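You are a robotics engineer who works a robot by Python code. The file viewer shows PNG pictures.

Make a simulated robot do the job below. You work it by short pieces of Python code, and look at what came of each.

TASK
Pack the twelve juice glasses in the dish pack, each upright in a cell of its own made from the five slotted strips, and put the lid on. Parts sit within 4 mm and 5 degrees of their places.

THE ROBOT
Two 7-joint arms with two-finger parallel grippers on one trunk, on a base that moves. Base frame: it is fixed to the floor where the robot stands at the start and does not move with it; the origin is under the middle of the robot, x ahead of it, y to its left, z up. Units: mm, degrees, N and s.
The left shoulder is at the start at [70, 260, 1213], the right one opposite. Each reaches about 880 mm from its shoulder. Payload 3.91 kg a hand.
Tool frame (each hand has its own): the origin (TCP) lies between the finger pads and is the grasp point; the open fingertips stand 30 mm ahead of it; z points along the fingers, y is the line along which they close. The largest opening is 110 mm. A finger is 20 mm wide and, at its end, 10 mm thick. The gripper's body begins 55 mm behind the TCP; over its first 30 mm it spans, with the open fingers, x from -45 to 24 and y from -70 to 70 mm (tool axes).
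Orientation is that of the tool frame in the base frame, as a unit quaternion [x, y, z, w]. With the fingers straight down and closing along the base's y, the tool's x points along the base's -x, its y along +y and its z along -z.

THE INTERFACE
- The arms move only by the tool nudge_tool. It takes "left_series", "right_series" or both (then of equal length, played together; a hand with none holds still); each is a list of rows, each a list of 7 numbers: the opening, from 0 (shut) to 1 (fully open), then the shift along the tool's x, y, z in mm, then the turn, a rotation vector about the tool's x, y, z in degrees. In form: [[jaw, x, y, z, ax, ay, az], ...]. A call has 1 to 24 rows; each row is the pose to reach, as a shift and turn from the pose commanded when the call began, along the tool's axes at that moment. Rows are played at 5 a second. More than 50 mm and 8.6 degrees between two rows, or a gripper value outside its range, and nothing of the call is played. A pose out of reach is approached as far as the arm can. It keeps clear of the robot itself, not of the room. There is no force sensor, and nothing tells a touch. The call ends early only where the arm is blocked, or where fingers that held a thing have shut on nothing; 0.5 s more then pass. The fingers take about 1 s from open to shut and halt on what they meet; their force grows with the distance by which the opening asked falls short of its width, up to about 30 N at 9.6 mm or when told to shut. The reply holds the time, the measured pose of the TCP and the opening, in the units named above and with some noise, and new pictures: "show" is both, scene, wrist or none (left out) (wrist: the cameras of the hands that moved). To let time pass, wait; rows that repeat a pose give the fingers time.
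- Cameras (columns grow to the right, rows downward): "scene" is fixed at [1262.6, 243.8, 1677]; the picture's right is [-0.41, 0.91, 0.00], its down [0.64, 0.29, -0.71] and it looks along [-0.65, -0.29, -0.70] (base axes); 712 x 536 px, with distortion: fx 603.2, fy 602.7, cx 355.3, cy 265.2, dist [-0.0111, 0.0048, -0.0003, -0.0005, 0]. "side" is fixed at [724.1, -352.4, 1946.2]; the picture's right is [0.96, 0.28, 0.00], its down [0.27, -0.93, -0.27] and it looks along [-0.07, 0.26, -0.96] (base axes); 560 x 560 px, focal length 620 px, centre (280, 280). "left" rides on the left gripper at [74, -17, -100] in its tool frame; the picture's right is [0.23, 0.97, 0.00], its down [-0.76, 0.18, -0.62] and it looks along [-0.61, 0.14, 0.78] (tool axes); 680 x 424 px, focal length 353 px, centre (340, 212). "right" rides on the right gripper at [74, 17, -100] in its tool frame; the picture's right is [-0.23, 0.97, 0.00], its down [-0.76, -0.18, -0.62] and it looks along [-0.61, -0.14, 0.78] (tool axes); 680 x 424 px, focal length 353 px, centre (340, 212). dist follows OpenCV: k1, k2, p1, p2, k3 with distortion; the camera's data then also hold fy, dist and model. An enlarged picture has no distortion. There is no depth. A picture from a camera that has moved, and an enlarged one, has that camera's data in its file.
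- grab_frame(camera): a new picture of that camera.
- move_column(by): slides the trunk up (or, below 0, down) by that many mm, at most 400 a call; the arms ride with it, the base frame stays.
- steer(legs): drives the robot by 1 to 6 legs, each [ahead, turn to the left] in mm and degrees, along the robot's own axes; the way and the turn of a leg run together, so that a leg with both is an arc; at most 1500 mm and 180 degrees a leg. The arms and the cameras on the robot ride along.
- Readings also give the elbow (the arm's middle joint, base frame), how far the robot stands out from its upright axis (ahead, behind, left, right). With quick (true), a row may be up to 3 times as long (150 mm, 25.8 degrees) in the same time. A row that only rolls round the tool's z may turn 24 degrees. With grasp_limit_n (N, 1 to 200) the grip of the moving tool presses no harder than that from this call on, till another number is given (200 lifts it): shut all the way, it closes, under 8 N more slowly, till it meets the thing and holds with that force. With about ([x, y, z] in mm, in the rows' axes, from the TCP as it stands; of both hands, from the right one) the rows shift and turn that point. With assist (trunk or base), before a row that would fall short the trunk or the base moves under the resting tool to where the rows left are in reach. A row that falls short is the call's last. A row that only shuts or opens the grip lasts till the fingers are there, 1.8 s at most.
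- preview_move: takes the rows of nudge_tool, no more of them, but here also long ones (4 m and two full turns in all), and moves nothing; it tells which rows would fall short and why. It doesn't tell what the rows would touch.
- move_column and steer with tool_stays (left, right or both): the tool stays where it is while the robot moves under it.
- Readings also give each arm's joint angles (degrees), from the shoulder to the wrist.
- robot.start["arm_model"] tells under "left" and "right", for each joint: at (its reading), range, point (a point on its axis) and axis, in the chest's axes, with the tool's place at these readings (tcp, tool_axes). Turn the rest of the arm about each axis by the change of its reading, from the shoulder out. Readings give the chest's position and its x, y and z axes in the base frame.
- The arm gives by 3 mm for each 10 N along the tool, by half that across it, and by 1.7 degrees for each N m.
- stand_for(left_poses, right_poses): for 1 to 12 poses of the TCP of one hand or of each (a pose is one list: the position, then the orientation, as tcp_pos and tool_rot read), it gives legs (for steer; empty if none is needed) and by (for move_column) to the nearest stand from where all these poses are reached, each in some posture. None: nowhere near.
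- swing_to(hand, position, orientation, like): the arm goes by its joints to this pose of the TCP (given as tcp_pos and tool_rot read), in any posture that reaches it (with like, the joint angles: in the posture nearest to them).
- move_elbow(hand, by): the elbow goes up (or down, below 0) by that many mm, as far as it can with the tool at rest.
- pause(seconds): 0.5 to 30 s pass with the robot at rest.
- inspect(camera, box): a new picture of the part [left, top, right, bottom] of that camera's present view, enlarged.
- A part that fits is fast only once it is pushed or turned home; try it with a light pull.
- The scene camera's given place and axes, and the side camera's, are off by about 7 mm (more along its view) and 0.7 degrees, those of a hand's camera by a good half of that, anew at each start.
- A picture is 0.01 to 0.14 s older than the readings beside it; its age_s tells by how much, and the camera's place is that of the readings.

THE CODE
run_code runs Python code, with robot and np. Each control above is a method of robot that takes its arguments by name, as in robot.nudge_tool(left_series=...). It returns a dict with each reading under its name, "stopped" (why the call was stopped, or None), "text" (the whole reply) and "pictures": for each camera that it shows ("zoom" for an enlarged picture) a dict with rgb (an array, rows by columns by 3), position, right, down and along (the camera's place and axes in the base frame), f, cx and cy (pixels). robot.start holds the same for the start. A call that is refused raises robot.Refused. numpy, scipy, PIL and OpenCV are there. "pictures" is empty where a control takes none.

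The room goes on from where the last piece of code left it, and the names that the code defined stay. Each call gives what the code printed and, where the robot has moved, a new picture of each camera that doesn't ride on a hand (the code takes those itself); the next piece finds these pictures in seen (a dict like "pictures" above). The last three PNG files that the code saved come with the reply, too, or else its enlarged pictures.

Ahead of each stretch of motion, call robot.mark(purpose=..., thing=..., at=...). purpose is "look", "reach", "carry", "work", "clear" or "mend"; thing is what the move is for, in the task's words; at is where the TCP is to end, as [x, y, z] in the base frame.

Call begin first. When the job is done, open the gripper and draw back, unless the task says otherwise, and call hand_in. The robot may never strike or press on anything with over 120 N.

Request:
begin()

```text
The code runs in /workdir/runs/start0.
time: 0.0
left_tcp_pos: [599.0, 184.6, 1142.0]
left_tool_rot: [0.0, 1.0, 0.0, 0.0]
left_gripper_width: 110.0
left_joint angles: [121.8, 13.5, -115.7, 72.5, -83.7, 34.5, 143.9]
left_elbow: [393.1, 318.8, 1398.3]
right_tcp_pos: [481.8, -296.3, 1141.2]
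right_tool_rot: [0.0, 1.0, 0.0, 0.0]
right_gripper_width: 109.9
right_joint angles: [130.3, 38.8, -112.9, 109.5, -83.7, 30.0, 156.1]
right_elbow: [317.1, -475.9, 1405.1]
trunk travel left (down, up): [-723.0, 217.0]
robot x, y, heading: [-1.1, -2.2, 0.1]
stands out: [653.0, 284.0, 403.0, 551.0]
chest position: [0.7, -0.4, 1213.4]
chest axes: [[1.0, 0.0, -0.0002], [0.0, 1.0, 0.0001], [0.0002, -0.0001, 1.0]]
at 0 s; pictures: scene, side
```

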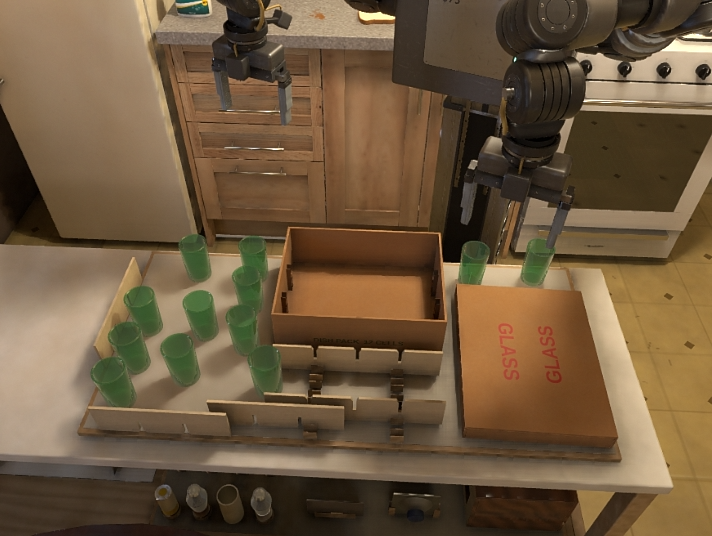

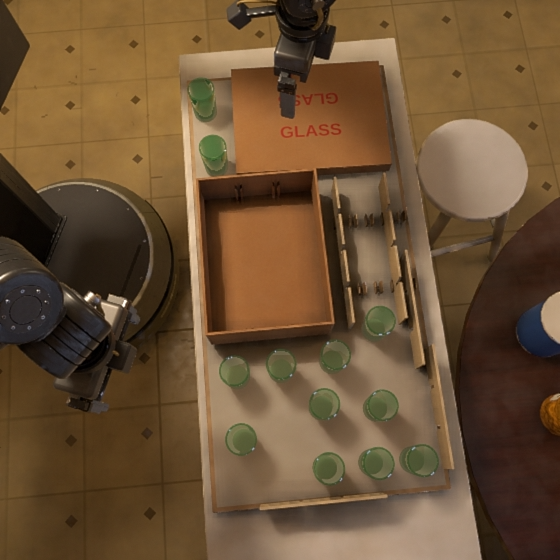

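```python
from PIL import Image
import cv2, json
print(robot.start.keys())
print(robot.start['text'])
print(robot.start['arm_model'])
def save(p,name):
    Image.fromarray(np.asarray(p['rgb']).astype(np.uint8)).save(name)
def zoom(cam,box,name=None):
    r=robot.inspect(camera=cam,box=box)
    p=r['pictures']['zoom']
    if name: save(p,name)
    return p
z1=zoom('scene',[250,200,480,460],'z1.png')
z2=zoom('side',[180,150,440,390],'z2.png')
z3=zoom('scene',[60,220,360,460],'z3.png')
print({k:(v if k!='rgb' else v.shape) for k,v in z1.items()})
print({k:(v if k!='rgb' else v.shape) for k,v in robot.start['pictures']['scene'].items()})
print({k:(v if k!='rgb' else v.shape) for k,v in robot.start['pictures']['side'].items()})
```

```text
dict_keys(['stopped', 'text', 'time', 'left_tcp_pos', 'left_tool_rot', 'left_gripper_width', 'left_joint angles', 'left_elbow', 'right_tcp_pos', 'right_tool_rot', 'right_gripper_width', 'right_joint angles', 'right_elbow', 'trunk travel left (down, up)', 'robot x, y, heading', 'stands out', 'chest position', 'chest axes', 'pictures', 'arm_model'])
time: 0.0
left_tcp_pos: [599.0, 184.6, 1142.0]
left_tool_rot: [0.0, 1.0, 0.0, 0.0]
left_gripper_width: 110.0
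left_joint angles: [121.8, 13.5, -115.7, 72.5, -83.7, 34.5, 143.9]
left_elbow: [393.1, 318.8, 1398.3]
right_tcp_pos: [481.8, -296.3, 1141.2]
right_tool_rot: [0.0, 1.0, 0.0, 0.0]
right_gripper_width: 109.9
right_joint angles: [130.3, 38.8, -112.9, 109.5, -83.7, 30.0, 156.1]
right_elbow: [317.1, -475.9, 1405.1]
trunk travel left (down, up): [-723.0, 217.0]
robot x, y, heading: [-1.1, -2.2, 0.1]
stands out: [653.0, 284.0, 403.0, 551.0]
chest position: [0.7, -0.4, 1213.4]
chest axes: [[1.0, 0.0, -0.0002], [0.0, 1.0, 0.0001], [0.0002, -0.0001, 1.0]]
{'left': {'at': [121.85, 13.5, -115.66, 72.51, -83.65, 34.5, 143.87], 'range': [[-66.0, 170.0], [-23.0, 147.0], [-147.0, 147.0], [2.0, 144.0], [-84.0, 84.0], [-115.0, 115.0], [-172.0, 172.0]], 'point': [[69.8, 187.9, 0.1], [69.8, 260.2, 0.1], [163.5, 286.7, 58.3], [394.9, 321.4, 186.3], [563.3, 158.7, 182.9], [598.8, 184.6, 119.0], [598.8, 184.6, 64.0]], 'axis': [[0.0, -1.0, 0.0001], [-0.5278, 0.0001, 0.8493], [-0.8259, -0.2334, -0.5132], [0.39, 0.421, -0.819], [-0.6653, -0.4861, -0.5666], [-0.5896, 0.8077, -0.0006], [-0.0006, 0.0003, 1.0]], 'slides': [False, False, False, False, False, False, False], 'tcp': [598.9, 184.6, -71.0], 'tool_axes': [[-1.0, 0.0, -0.0006], [0.0, 1.0, -0.0003], [0.0006, -0.0003, -1.0]]}, 'right': {'at': [130.28, 38.84, -112.91, 109.51, -83.65, 30.04, 156.08], 'range': [[-66.0, 170.0], [-23.0, 147.0], [-147.0, 147.0], [2.0, 144.0], [-84.0, 84.0], [-115.0, 115.0], [-172.0, 172.0]], 'point': [[69.8, -187.7, 0.1], [69.8, -260.1, 0.1], [137.2, -331.2, 57.3], [316.1, -475.1, 193.1], [446.0, -280.5, 186.3], [481.5, -296.2, 119.2], [481.4, -296.3, 64.2]], 'axis': [[0.0, -1.0, 0.0001], [0.6466, -0.0001, -0.7628], [0.5941, -0.6271, 0.5037], [-0.4094, 0.3033, 0.8605], [0.7912, -0.3516, 0.5003], [0.4062, 0.9138, -0.0003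], [-0.0003, -0.0002, -1.0]], 'slides': [False, False, False, False, False, False, False], 'tcp': [481.4, -296.3, -70.8], 'tool_axes': [[-1.0, 0.0009, 0.0003], [0.0009, 1.0, -0.0002], [-0.0003, -0.0002, -1.0]]}}
{'position': array([1262.6,  243.8, 1677. ]), 'right': array([-0.4111,  0.9116,  0.    ]), 'down': array([ 0.6413,  0.2892, -0.7107]), 'along': array([-0.6478, -0.2921, -0.7035]), 'f': 1246.9, 'cx': 335.7, 'cy': 134.8, 'age_s': 0.108, 'rgb': (539, 712, 3)}
{'position': array([1262.6,  243.8, 1677. ]), 'right': array([-0.4111,  0.9116,  0.    ]), 'down': array([ 0.6413,  0.2892, -0.7107]), 'along': array([-0.6478, -0.2921, -0.7035]), 'f': 603.2, 'cx': 355.3, 'cy': 265.2, 'fy': 602.7, 'dist': array([-0.0111,  0.0048, -0.0003, -0.0005,  0.    ]), 'model': 'radial', 'age_s': 0.108, 'rgb': (536, 712, 3)}
{'position': array([ 724.1, -352.4, 1946.2]), 'right': array([0.9604, 0.2786, 0.    ]), 'down': array([ 0.2686, -0.9258, -0.2661]), 'along': array([-0.0742,  0.2556, -0.9639]), 'f': 620.1, 'cx': 280.0, 'cy': 280.0, 'age_s': 0.128, 'rgb': (560, 560, 3)}
at 0 s; pictures: z1.png, z2.png, z3.png
```

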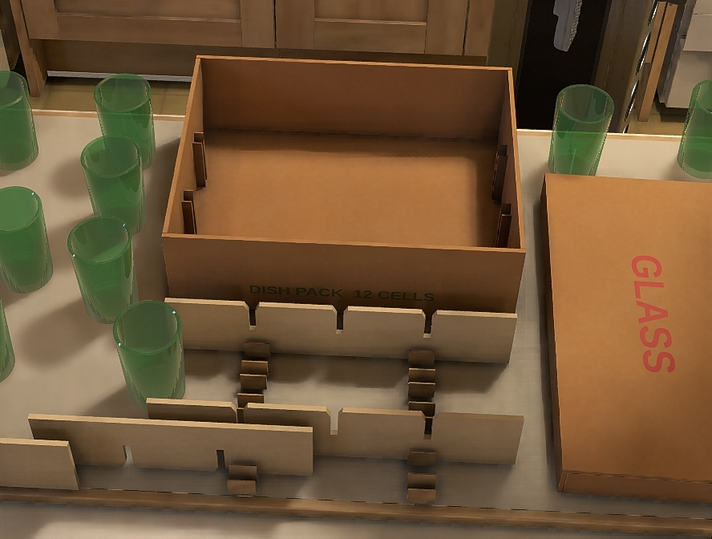

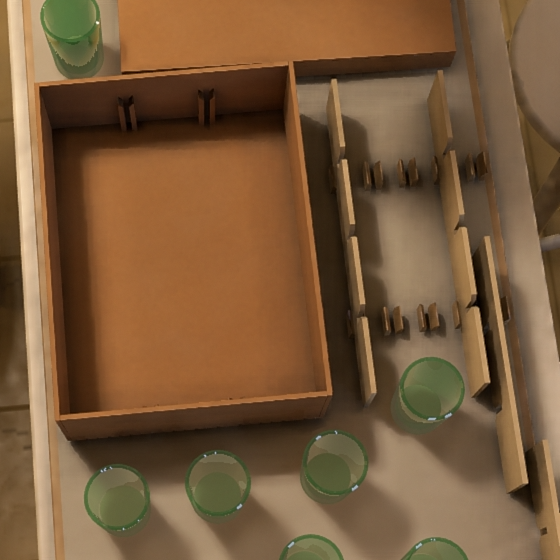

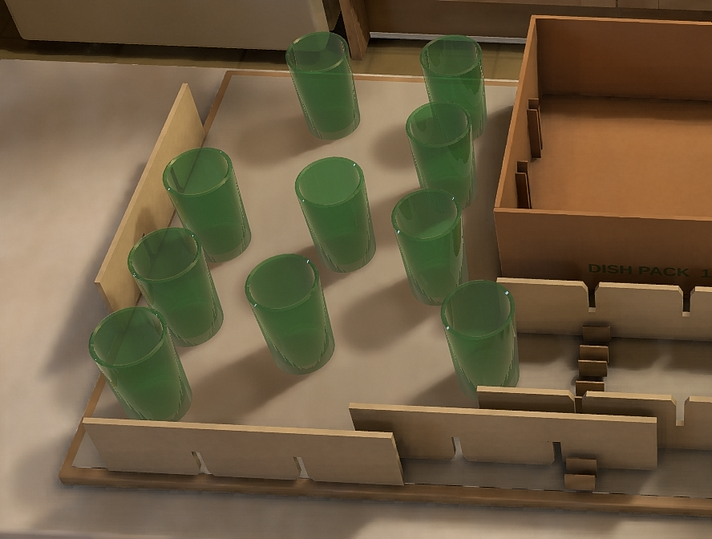

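```python
z1=zoom('scene',[70,370,250,460],'z1.png')
z2=zoom('scene',[200,350,360,460],'z2.png')
z3=zoom('scene',[70,240,190,380],'z3.png')
```

```text
at 0 s; pictures: z1.png, z2.png, z3.png
```

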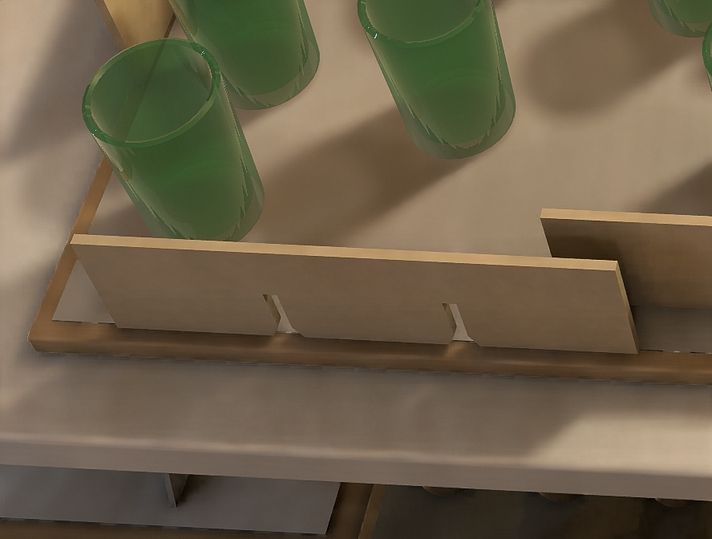

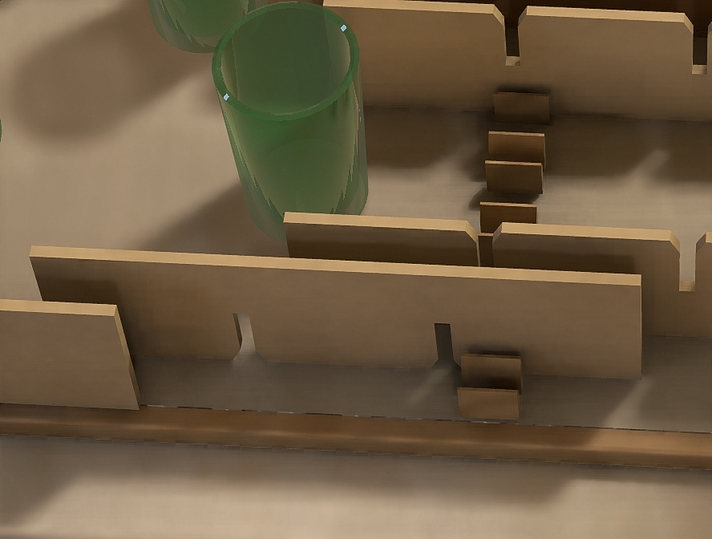

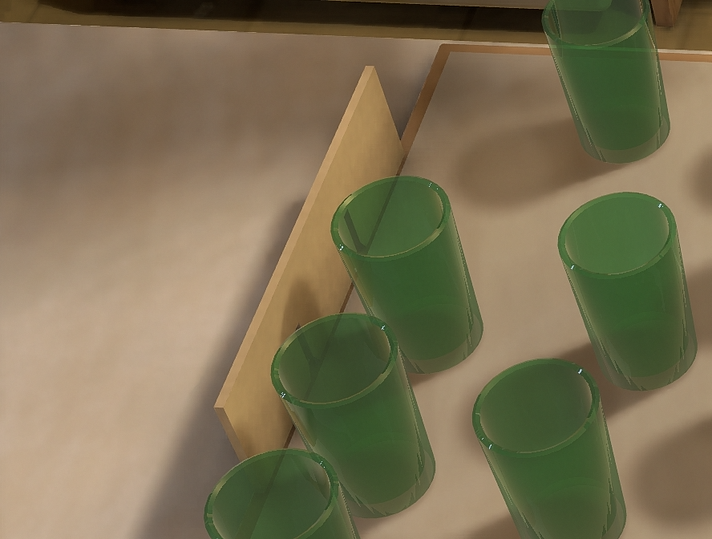

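```python
z1=zoom('side',[240,420,400,560],'z4.png')
z2=zoom('side',[350,330,510,500],'z5.png')
z3=zoom('side',[310,160,470,380],'z6.png')
```

```text
at 0 s; pictures: z4.png, z5.png, z6.png
```

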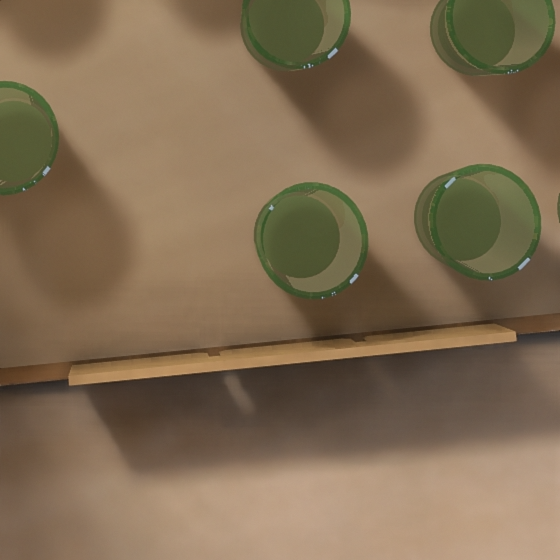

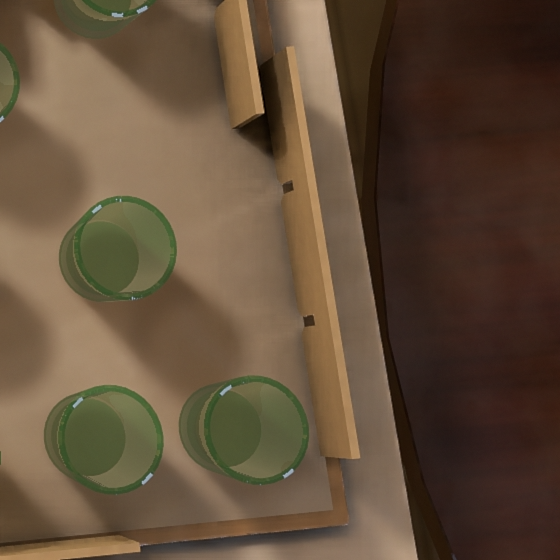

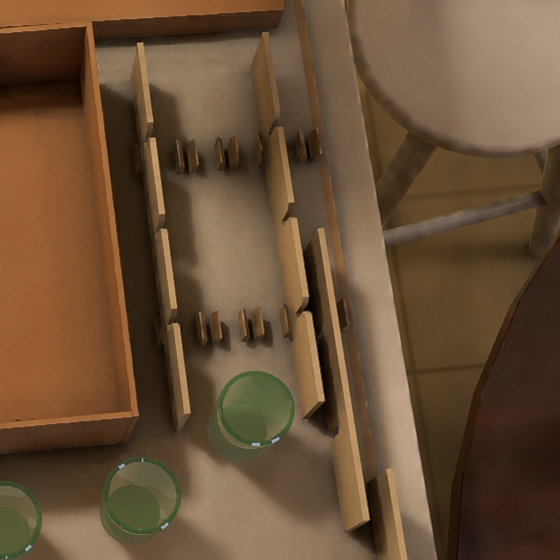

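```python
def grab(cam,name=None):
    r=robot.grab_frame(camera=cam)
    p=r['pictures'][cam]
    if name: save(p,name)
    return p
L0=grab('left','l0.png'); R0=grab('right','r0.png')
print({k:(v if k!='rgb' else v.shape) for k,v in L0.items()})
print({k:(v if k!='rgb' else v.shape) for k,v in R0.items()})
```

```text
{'position': array([ 525.9,  168.6, 1242.1]), 'right': array([-2.275e-01,  9.737e-01,  6.000e-04]), 'down': array([0.7619, 0.1776, 0.6229]), 'along': array([ 0.6065,  0.1422, -0.7822]), 'f': 353.1, 'cx': 340.0, 'cy': 212.0, 'age_s': 0.109, 'rgb': (424, 680, 3)}
{'position': array([ 407.4, -280.2, 1242.6]), 'right': array([ 2.268e-01,  9.740e-01, -7.000e-04]), 'down': array([ 0.7617, -0.177 ,  0.6233]), 'along': array([ 0.6069, -0.142 , -0.782 ]), 'f': 353.1, 'cx': 340.0, 'cy': 212.0, 'age_s': 0.117, 'rgb': (424, 680, 3)}
at 0 s; pictures: l0.png, r0.png
```

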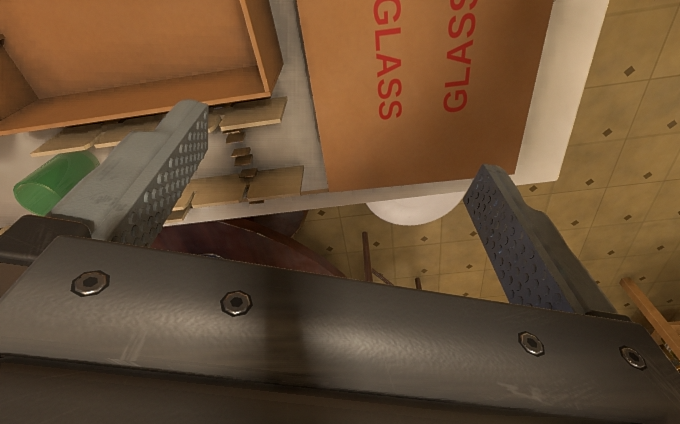

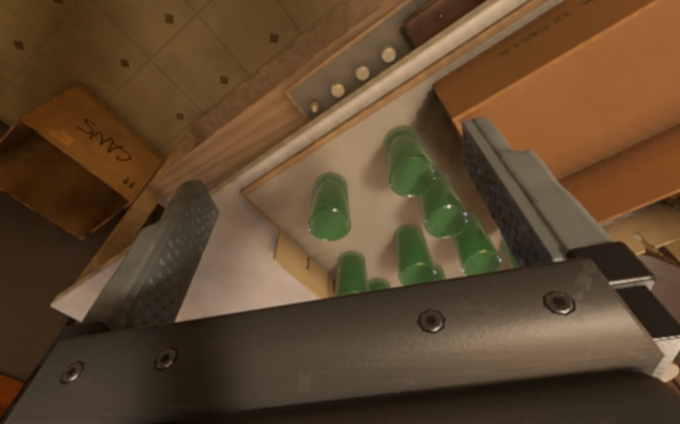

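```python
from scipy.spatial.transform import Rotation as Rot
from scipy.optimize import least_squares
np.set_printoptions(precision=1,suppress=True,linewidth=160)
def camR(p): return np.array([p['right'],p['down'],p['along']],float)
def ray(p,uv):
    x=(uv[0]-p['cx'])/p['f']; y=(uv[1]-p['cy'])/p.get('fy',p['f'])
    if 'dist' in p:
        K=np.array([[p['f'],0,p['cx']],[0,p['fy'],p['cy']],[0,0,1]])
        x,y=cv2.undistortPoints(np.array([[uv]],float),K,np.array(p['dist']))[0,0]
    d=camR(p).T@np.array([x,y,1.]); return np.array(p['position'],float),d/np.linalg.norm(d)
def tri(*obs):
    A=np.zeros((3,3));b=np.zeros(3);rs=[ray(p,uv) for p,uv in obs]
    for o,d in rs:
        M=np.eye(3)-np.outer(d,d);A+=M;b+=M@o
    X=np.linalg.solve(A,b)
    return X,[round(float(np.linalg.norm(np.cross(X-o,d))),1) for o,d in rs]
def onz(p,uv,z):
    o,d=ray(p,uv); return o+d*(z-o[2])/d[2]
def proj(p,X):
    X=np.atleast_2d(X); c=(X-p['position'])@camR(p).T
    x=c[:,0]/c[:,2];y=c[:,1]/c[:,2]
    if 'dist' in p:
        k1,k2,p1,p2,k3=p['dist'];r2=x*x+y*y;s=1+k1*r2+k2*r2**2+k3*r2**3
        x,y=x*s+2*p1*x*y+p2*(r2+2*x*x),y*s+p1*(r2+2*y*y)+2*p2*x*y
    return np.stack([p['f']*x+p['cx'],p.get('fy',p['f'])*y+p['cy']],1)
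S0=robot.start['pictures']['scene']; D0=robot.start['pictures']['side']
for n,a,b in [('box NL',(442,232),(196,179)),('box FL',(447,321),(316,169)),('box FR',(272,315),(333,324)),('box NR',(288,227),(206,333)),
  ('lid',(458,284),(236,174)),('lid',(582,291),(231,69)),('lid',(617,438),(379,62)),('lid',(464,427),(391,164)),
  ('tray FR',(78,433),(449,490)),('tray NR',(152,252),(213,512)),
  ('S3a',(88,407),(451,469)),('S3b',(226,413),(434,345)),('S5a',(134,257),(260,507)),('S5b',(95,346),(387,496)),
  ('g',(108,370),(422,460)),('g',(192,243),(240,439)),('g',(540,248),(201,91))]:
    print(n,*tri((S0,a),(D0,b)))
```

```text
box NL [454.   48.7 950.7] [2.8, 2.8]
box FL [651.  123.5 952.4] [1.6, 1.6]
box FR [ 750.1 -134.   948.6] [2.0, 2.0]
box NR [ 557.4 -208.5  954.4] [0.0, 0.0]
lid [505.8 103.6 887.9] [2.1, 2.1]
lid [431.7 311.7 889.7] [0.5, 0.5]
lid [705.6 406.9 889.6] [0.1, 0.1]
lid [779.1 200.2 890.3] [0.3, 0.3]
tray FR [1010.1 -332.4  856.4] [2.4, 2.4]
tray NR [ 644.1 -474.6  862.3] [1.4, 1.4]
S3a [ 990.7 -302.5  920.9] [0.9, 0.9]
S3b [ 920.1 -115.6  924.2] [3.2, 3.2]
S5a [ 716.4 -440.1  925.8] [1.5, 1.5]
S5b [ 901.6 -369.2  922.5] [2.3, 2.3]
g [ 938.3 -302.8  944.2] [1.4, 1.4]
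g [ 657.9 -351.3  944.6] [1.2, 1.2]
g [406.1 221.2 938.2] [0.1, 0.1]
at 0 s; pictures: none, as the robot has not moved
```

```python
import time
SZ={'scene':(712,536),'side':(560,560),'left':(680,424),'right':(680,424)}
F0={'scene':(603.2,355.3,265.2),'side':(620.1,280,280),'left':(353.1,340,212),'right':(353.1,340,212)}
t=time.time()
p=zoom('side',[180,150,292,262]); print(p['f'],p['cx'],p['cy'],p['rgb'].shape,time.time()-t)
p=zoom('scene',[200,200,342,307]); print(p['f'],p['cx'],p['cy'],p['rgb'].shape)
p=zoom('left',[200,100,336,185]); print(p['f'],p['cx'],p['cy'],p['rgb'].shape,p['position'])
p=zoom('left',[200,100,336,185]); print(p['f'],p['cx'],p['cy'],p['rgb'].shape,p['position'])
zoom('scene',[440,130,600,265],'z1.png'); zoom('scene',[190,20,320,135],'z2.png'); zoom('side',[240,20,345,125],'z3.png')
import os; print(os.cpu_count())
```

```text
3100.3 500.0 650.0 (560, 560, 3) 0.533705472946167
3021.8 778.4 328.0 (539, 712, 3)
1761.4 699.2 558.7 (424, 680, 3) [ 525.9  168.6 1242.1]
1761.4 699.2 558.7 (424, 680, 3) [ 525.9  168.6 1242.1]
2
at 0 s; pictures: z1.png, z2.png, z3.png
```

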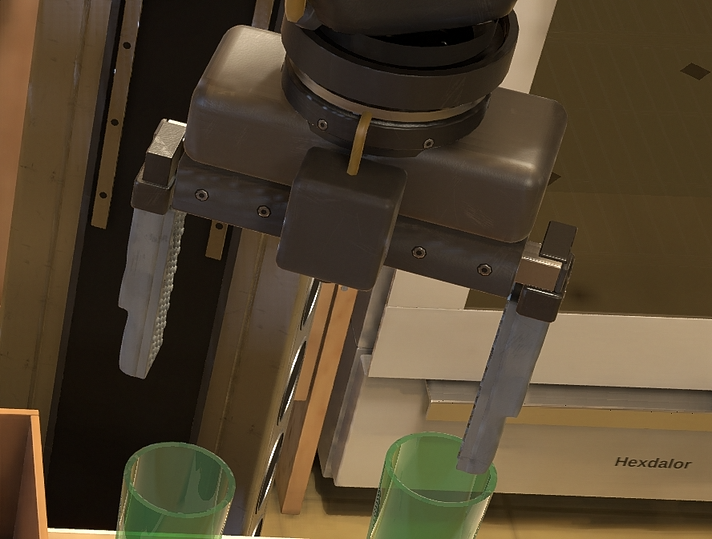

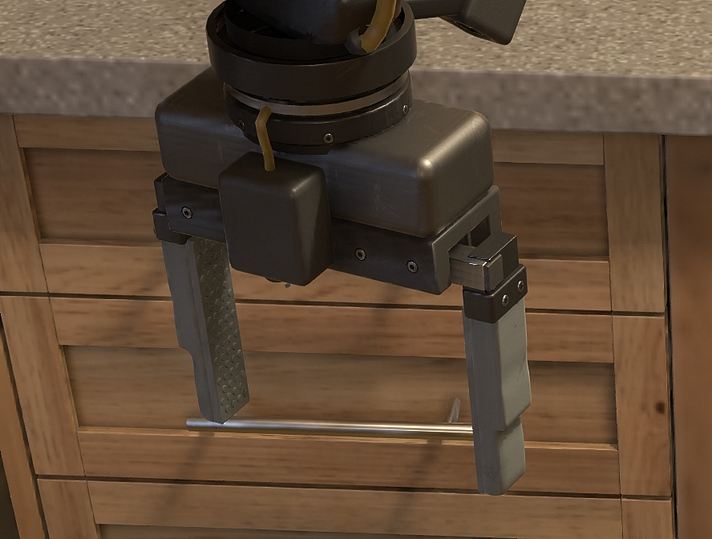

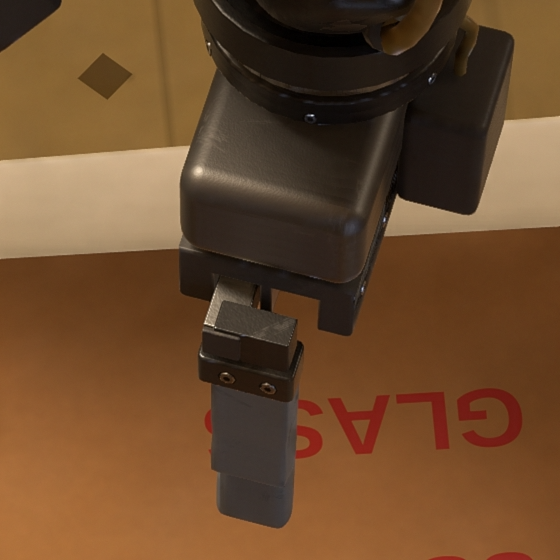

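```python
def mosaic(cam,box=None,k=5):
    W,H=SZ[cam]; f0,cx0,cy0=F0[cam]
    if box is None: box=[0,0,W,H]
    box=[int(max(0,box[0])),int(max(0,box[1])),int(min(W,box[2])),int(min(H,box[3]))]
    tw,th=int(W/k),int(H/k)
    Wm,Hm=int((box[2]-box[0])*k),int((box[3]-box[1])*k)
    f=f0*k; cx=(cx0-box[0])*k; cy=(cy0-box[1])*k
    acc=np.zeros((Hm,Wm,3),np.float32); wt=np.zeros((Hm,Wm),np.float32)
    nx=max(1,int(np.ceil((box[2]-box[0]-tw)/(tw-6)))+1); ny=max(1,int(np.ceil((box[3]-box[1]-th)/(th-6)))+1)
    for x in np.linspace(box[0],max(box[0],box[2]-tw),nx):
        for y in np.linspace(box[1],max(box[1],box[3]-th),ny):
            x_=int(min(x,W-tw));y_=int(min(y,H-th))
            p=zoom(cam,[x_,y_,x_+tw,y_+th]); s=f/p['f']
            # continuous coords: pixel i covers [i,i+1]
            M=np.array([[s,0,cx-s*p['cx']+0.5*s-0.5],[0,s,cy-s*p['cy']+0.5*s-0.5]])
            im=np.asarray(p['rgb']).astype(np.float32)
            w=np.minimum(np.minimum(np.arange(im.shape[1])+1,np.arange(im.shape[1])[::-1]+1)[None,:],np.minimum(np.arange(im.shape[0])+1,np.arange(im.shape[0])[::-1]+1)[:,None]).astype(np.float32)
            ww=cv2.warpAffine(w,M,(Wm,Hm)); acc+=cv2.warpAffine(im,M,(Wm,Hm),borderMode=cv2.BORDER_REPLICATE)*ww[...,None]; wt+=ww
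    return dict(rgb=(acc/np.maximum(wt,1e-6)[...,None]).clip(0,255).astype(np.uint8),position=np.array(p['position'],float),right=p['right'],down=p['down'],along=p['along'],f=f,cx=cx,cy=cy,cam=cam)
t=time.time()
MS=mosaic('scene',[50,10,690,500]); MD=mosaic('side',[40,20,480,540]); print(time.time()-t)
save(dict(rgb=cv2.resize(MS['rgb'],None,fx=.4,fy=.4,interpolation=cv2.INTER_AREA)),'z1.png')
save(dict(rgb=cv2.resize(MD['rgb'],None,fx=.4,fy=.4,interpolation=cv2.INTER_AREA)),'z2.png')
```

```text
37.107019662857056
at 0 s; pictures: z1.png, z2.png
```

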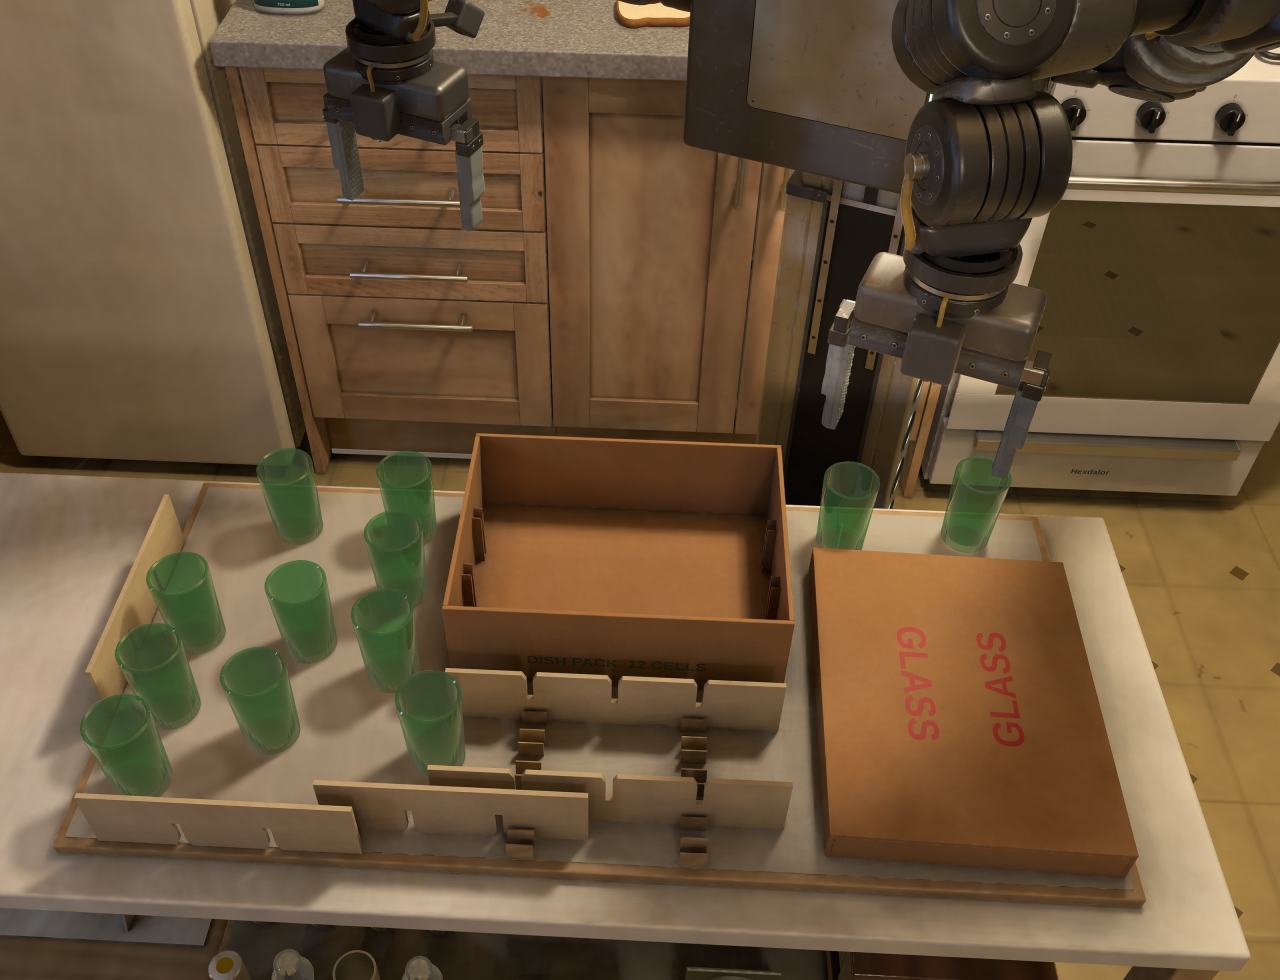

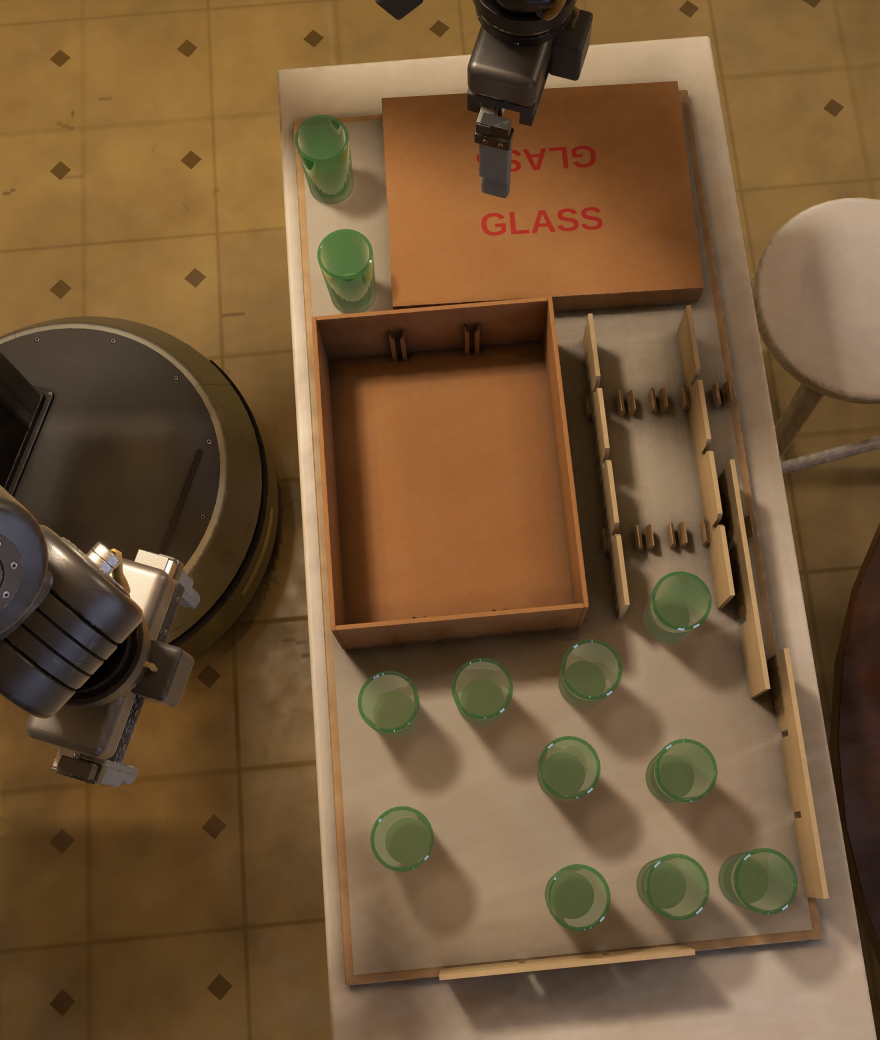

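```python
ML=mosaic('left',k=4); MR=mosaic('right',k=4)
save(dict(rgb=cv2.resize(ML['rgb'],None,fx=.5,fy=.5,interpolation=cv2.INTER_AREA)),'z3.png')
save(dict(rgb=cv2.resize(MR['rgb'],None,fx=.5,fy=.5,interpolation=cv2.INTER_AREA)),'z4.png')
import pickle; pickle.dump((MS,MD,ML,MR),open('m0.pkl','wb'))
```

```text
at 0 s; pictures: z3.png, z4.png
```

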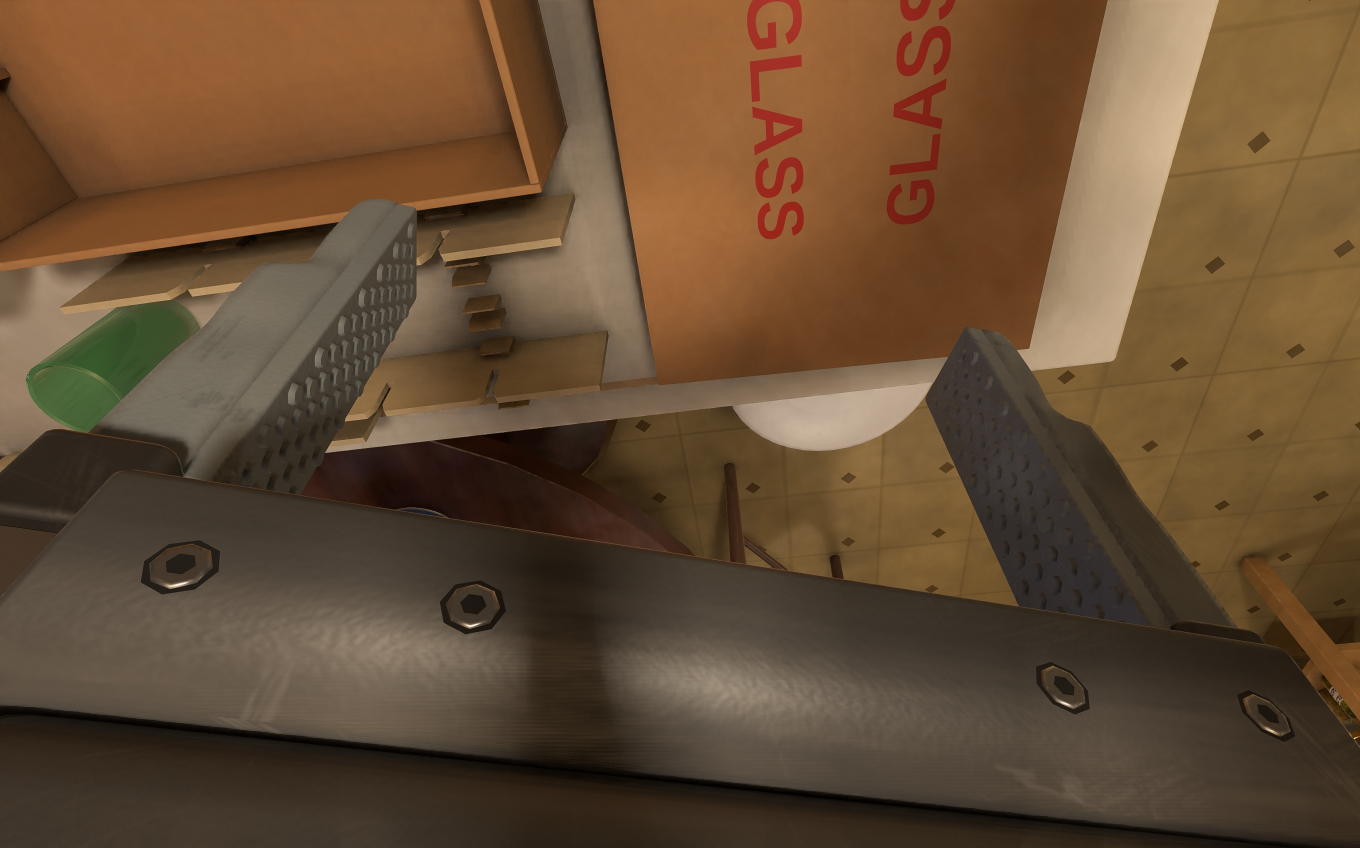

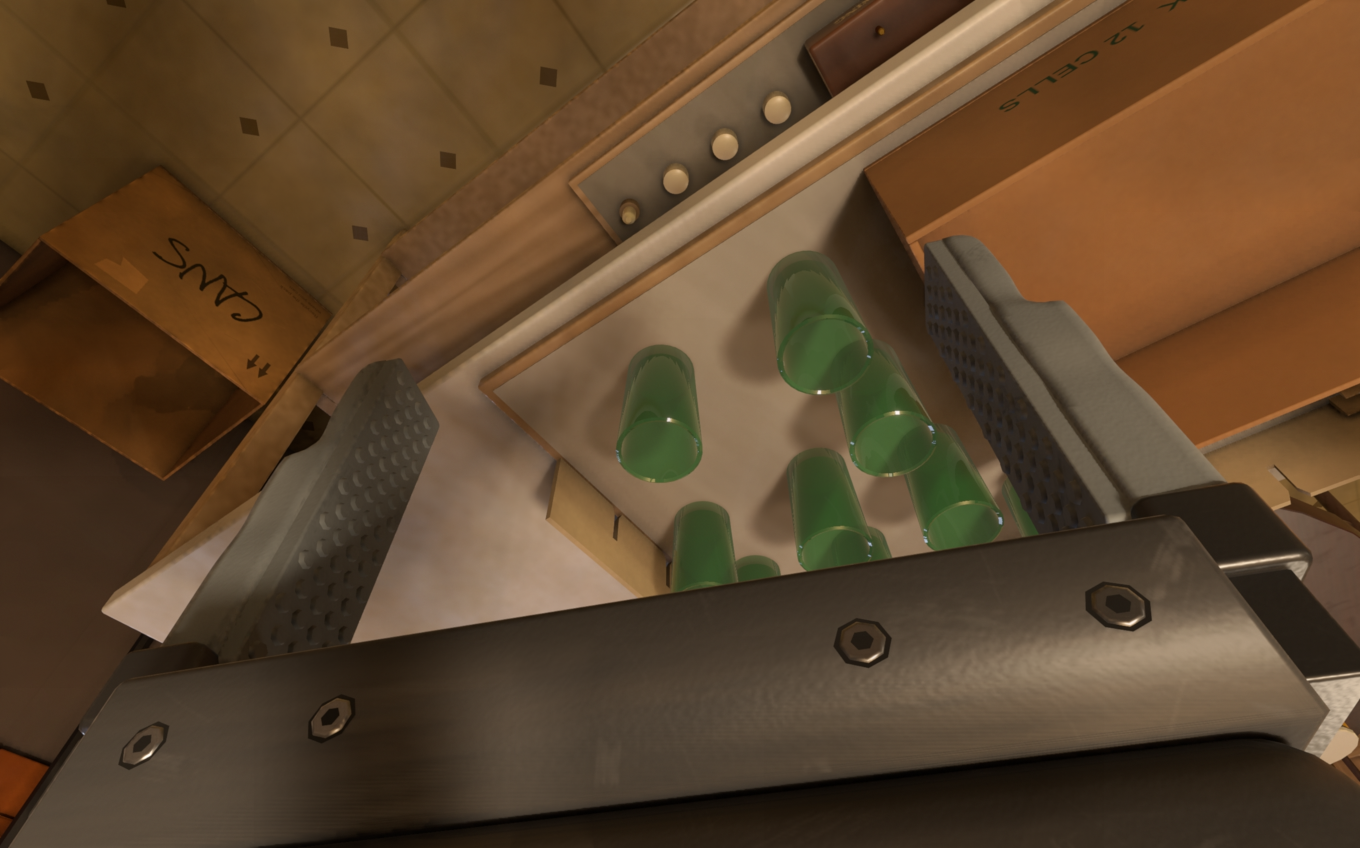

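```python
def patches(M,pts,name,half=25,k=4,cols=6,gain=True):
    tiles=[]
    for n,uv in pts.items():
        A=np.array([[k,0,-(uv[0]-half)*k+0.5*k-0.5],[0,k,-(uv[1]-half)*k+0.5*k-0.5]],float)
        t=cv2.warpAffine(M['rgb'],A,(2*half*k,2*half*k),flags=cv2.INTER_CUBIC).astype(float)
        if gain:
            lo,hi=np.percentile(t,0.5),np.percentile(t,99.8); t=(t-lo)/(hi-lo+1)*255
        t=np.ascontiguousarray(t.clip(0,255).astype(np.uint8)); c=half*k
        for a,b in [((c-30,c),(c-6,c)),((c+6,c),(c+30,c)),((c,c-30),(c,c-6)),((c,c+6),(c,c+30))]: cv2.line(t,a,b,(0,255,255),1)
        cv2.putText(t,str(n),(3,14),0,0.5,(255,255,255),1); t[0,:]=255;t[:,0]=255
        tiles.append(t)
    while len(tiles)%cols: tiles.append(np.zeros_like(tiles[0]))
    Image.fromarray(np.vstack([np.hstack(tiles[i:i+cols]) for i in range(0,len(tiles),cols)])).save(name)
def sc(d,s): return {k:np.array(v,float)*s for k,v in d.items()}
PS=sc(dict(bNL=(780,446),bFL=(795,623),bFR=(443,608),bNR=(476,434),lNR=(814,548),lNL=(1063,562),lFL=(1137,857),lFR=(829,836),AL=(785,684),AR=(446,670),BL=(792,783),BR=(427,767),CL=(588,795),CR=(314,783),DL=(351,808),DR=(76,795),EN=(167,495),EF=(88,671),tNR=(203,483),tFR=(54,847),lFLb=(1126,874),lFRb=(826,854)),2.5)
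PD=sc(dict(bNL=(313,318),bFL=(551,297),bFR=(589,606),bNR=(331,630),lNR=(393,306),lNL=(382,99),lFL=(677,82),lFR=(703,288),AL=(590,314),AR=(626,608),BL=(689,306),BR=(731,595),CL=(733,460),CR=(765,690),DL=(786,649),DR=(824,897),EN=(440,977),EF=(694,953),tNR=(346,984),tFR=(822,938),bNRb=(345,648),bFRb=(579,625),lFRb=(697,303)),2.5)
PL=sc(dict(bFL=(542,191),bFLb=(567,125),lFL=(1030,348),lFR=(659,385),AL=(560,242),AR=(62,310),BL=(601,387),s1=(181,564),s2=(473,604),s3=(1064,686),s4=(1269,714)),2)
PR=sc(dict(bNR=(905,238),bNRb=(863,169),EN=(548,517),tNR=(479,385),s1=(141,744),s2=(330,717),s3=(862,640),s4=(1119,604)),2)
patches(MS,PS,'z1.png');patches(MD,PD,'z2.png')
patches(ML,PL,'a.png');patches(MR,PR,'b.png')
Image.fromarray(np.vstack([np.array(Image.open('a.png')),np.array(Image.open('b.png'))])).save('z3.png'); os.remove('a.png');os.remove('b.png')
```

```text
at 0 s; pictures: z1.png, z2.png, z3.png
```

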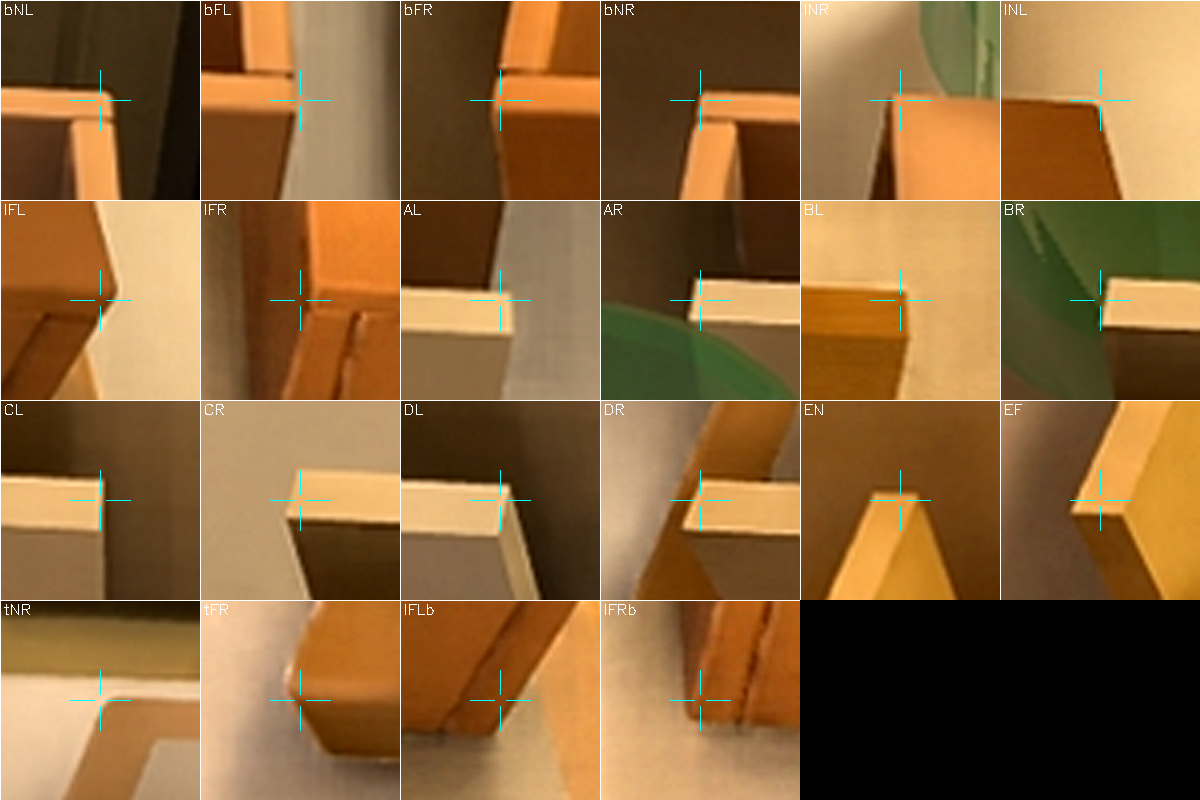

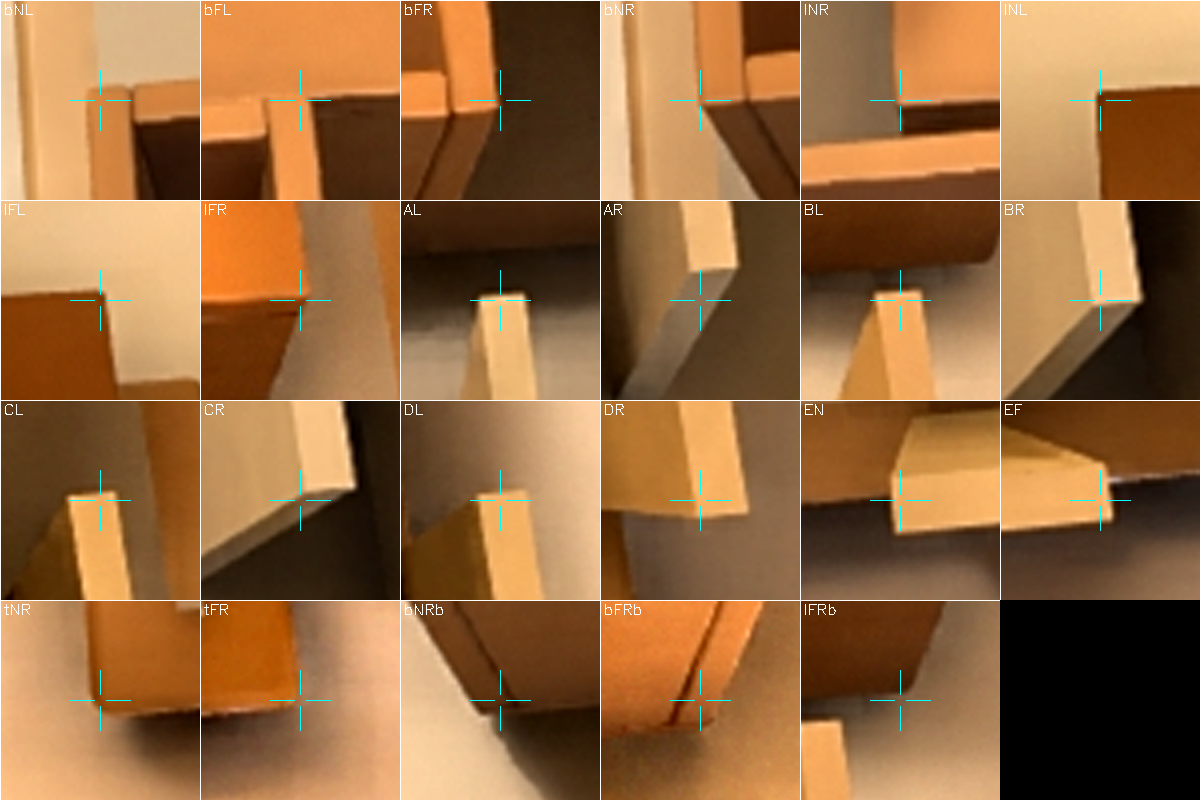

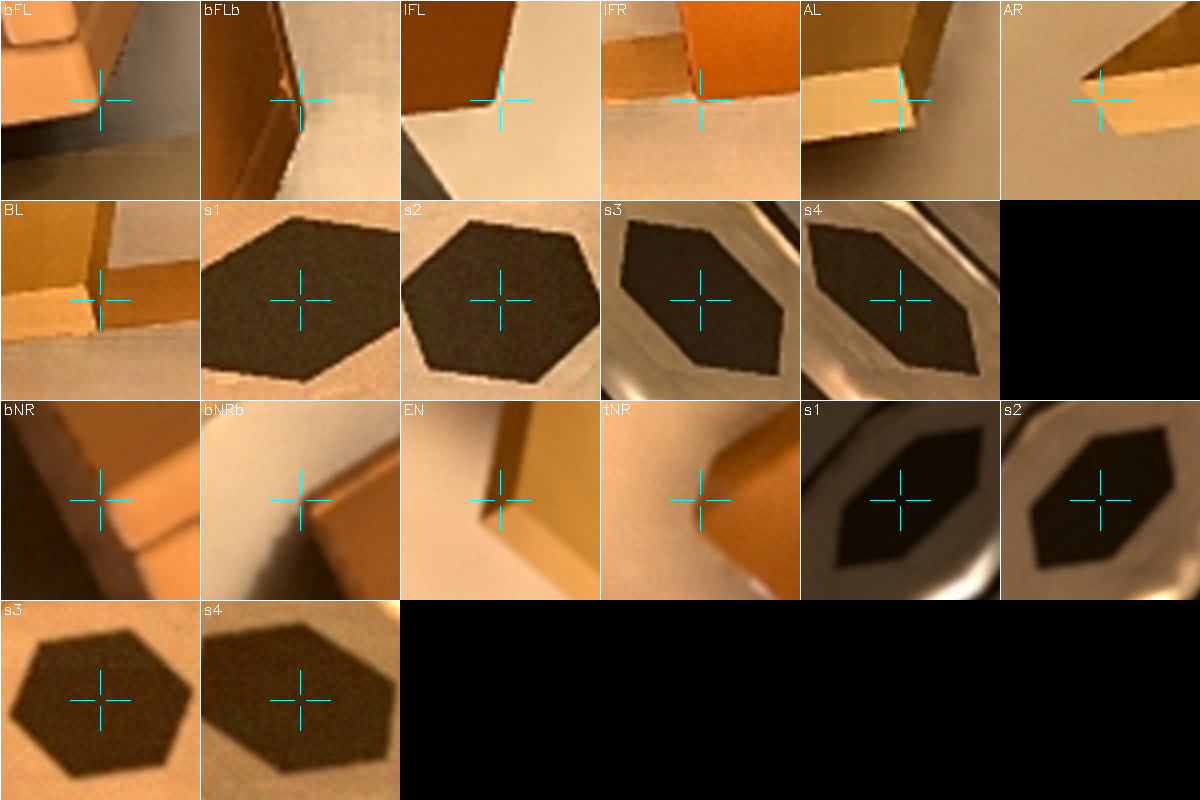

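```python
def refine(P,lst,half=25,k=4,cols=6):
    out={}
    for i,((n,uv),q) in enumerate(zip(P.items(),lst)):
        if q is None: continue
        c=np.array([(i%cols)*2*half*k+half*k,(i//cols)*2*half*k+half*k]); d=(np.array(q)-c)/k
        assert np.abs(d).max()<half,n
        out[n]=uv+d
    return out
PS1=refine(PS,[(112,91),(296,114),(495,108),(702,93),(895,94),(1099,102),(117,294),(313,289),(511,314),(692,300),(907,312),(1106,302),(101,505),(292,495),(506,510),(692,504),(896,494),(1097,514),(106,697),(285,686),(493,738),(689,720)])
PD1=refine(PD,[(87,90),(310,96),(499,108),(700,105),(897,102),(1096,91),(104,291),(310,296),(502,295),(714,269),(898,292),(1118,303),(92,494),(330,491),(501,494),(723,515),(893,506),(1109,494),(92,716),(299,705),(481,716),(712,722),(913,693)])
PL1=refine(PL,[(99,112),(305,125),(495,107),(697,103),(908,96),(1100,107),(90,307),(299,299),(502,302),(703,298),(893,299)])
PR1=refine(PR,[(98,98),(298,103),(499,111),(690,118),(910,97),(1102,98),(101,303),(293,298)])
def crop(M,box,k,name,marks=None,gam=0.7,lines=None):
    A=np.array([[k,0,-box[0]*k+0.5*k-0.5],[0,k,-box[1]*k+0.5*k-0.5]],float)
    src=M['rgb'] if k>=1 else cv2.GaussianBlur(M['rgb'],(0,0),0.4/k)
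    t=cv2.warpAffine(np.asarray(src).astype(np.uint8),A,(int((box[2]-box[0])*k),int((box[3]-box[1])*k)),flags=cv2.INTER_CUBIC)
    t=np.ascontiguousarray(((t/255.)**gam*255).astype(np.uint8))
    if marks is not None:
        for uv in marks:
            q=((np.array(uv)-box[:2])*k-0.5)*16; cv2.circle(t,(int(q[0]),int(q[1])),40,(0,255,255),1,cv2.LINE_AA,4)
    if lines is not None:
        for ln in lines:
            q=(((np.array(ln)-box[:2])*k-0.5)*16).astype(np.int32); cv2.polylines(t,[q],False,(0,255,255),1,cv2.LINE_AA,4)
    if name: Image.fromarray(t).save(name)
    return t
def pose(r,h): return np.array(r[h+'_tcp_pos'],float),Rot.from_quat(r[h+'_tool_rot']).as_matrix()
def fingerlines(w):
    L=[]
    for s in(-1,1):
        y0,y1=s*w/2,s*(w/2+10)
        L.append(np.array([[-10,y0,30],[10,y0,30],[10,y1,30],[-10,y1,30],[-10,y0,30]]))
        L.append(np.array([[-10,y0,0],[10,y0,0],[10,y1,0],[-10,y1,0],[-10,y0,0]]))
        for x in(-10,10):
            for y in(y0,y1): L.append(np.array([[x,y,30],[x,y,-40]]))
    return L
r0=robot.start
print(r0['left_tool_rot'],r0['left_tcp_pos'])
pl,Rl=pose(r0,'left');pr,Rr=pose(r0,'right')
a=crop(MS,[2000,600,2700,1250],1.2,None,lines=[proj(MS,pl+l@Rl.T) for l in fingerlines(110)])
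b=crop(MS,[760,100,1280,620],1.5,None,lines=[proj(MS,pr+l@Rr.T) for l in fingerlines(110)])
Image.fromarray(np.hstack([a,b])).save('z1.png')
a=crop(MD,[1100,120,1500,520],2,None,lines=[proj(MD,pl+l@Rl.T) for l in fingerlines(110)])
b=crop(MD,[50,1350,550,1990],1.25,None,lines=[proj(MD,pr+l@Rr.T) for l in fingerlines(110)])
Image.fromarray(np.hstack([a,b])).save('z2.png')
ls=[proj(ML,pl+l@Rl.T) for l in fingerlines(110)];rs=[proj(MR,pr+l@Rr.T) for l in fingerlines(110)]
Image.fromarray(np.vstack([np.hstack([crop(ML,[480,340,880,740],1.5,None,lines=ls),crop(ML,[1800,600,2200,1000],1.5,None,lines=ls)]),np.hstack([crop(MR,[520,660,920,1060],1.5,None,lines=rs),crop(MR,[1780,420,2180,820],1.5,None,lines=rs)])])).save('z3.png')
```

```text
[0.0, 1.0, 0.0, 0.0] [599.0, 184.6, 1142.0]
at 0 s; pictures: z1.png, z2.png, z3.png
```

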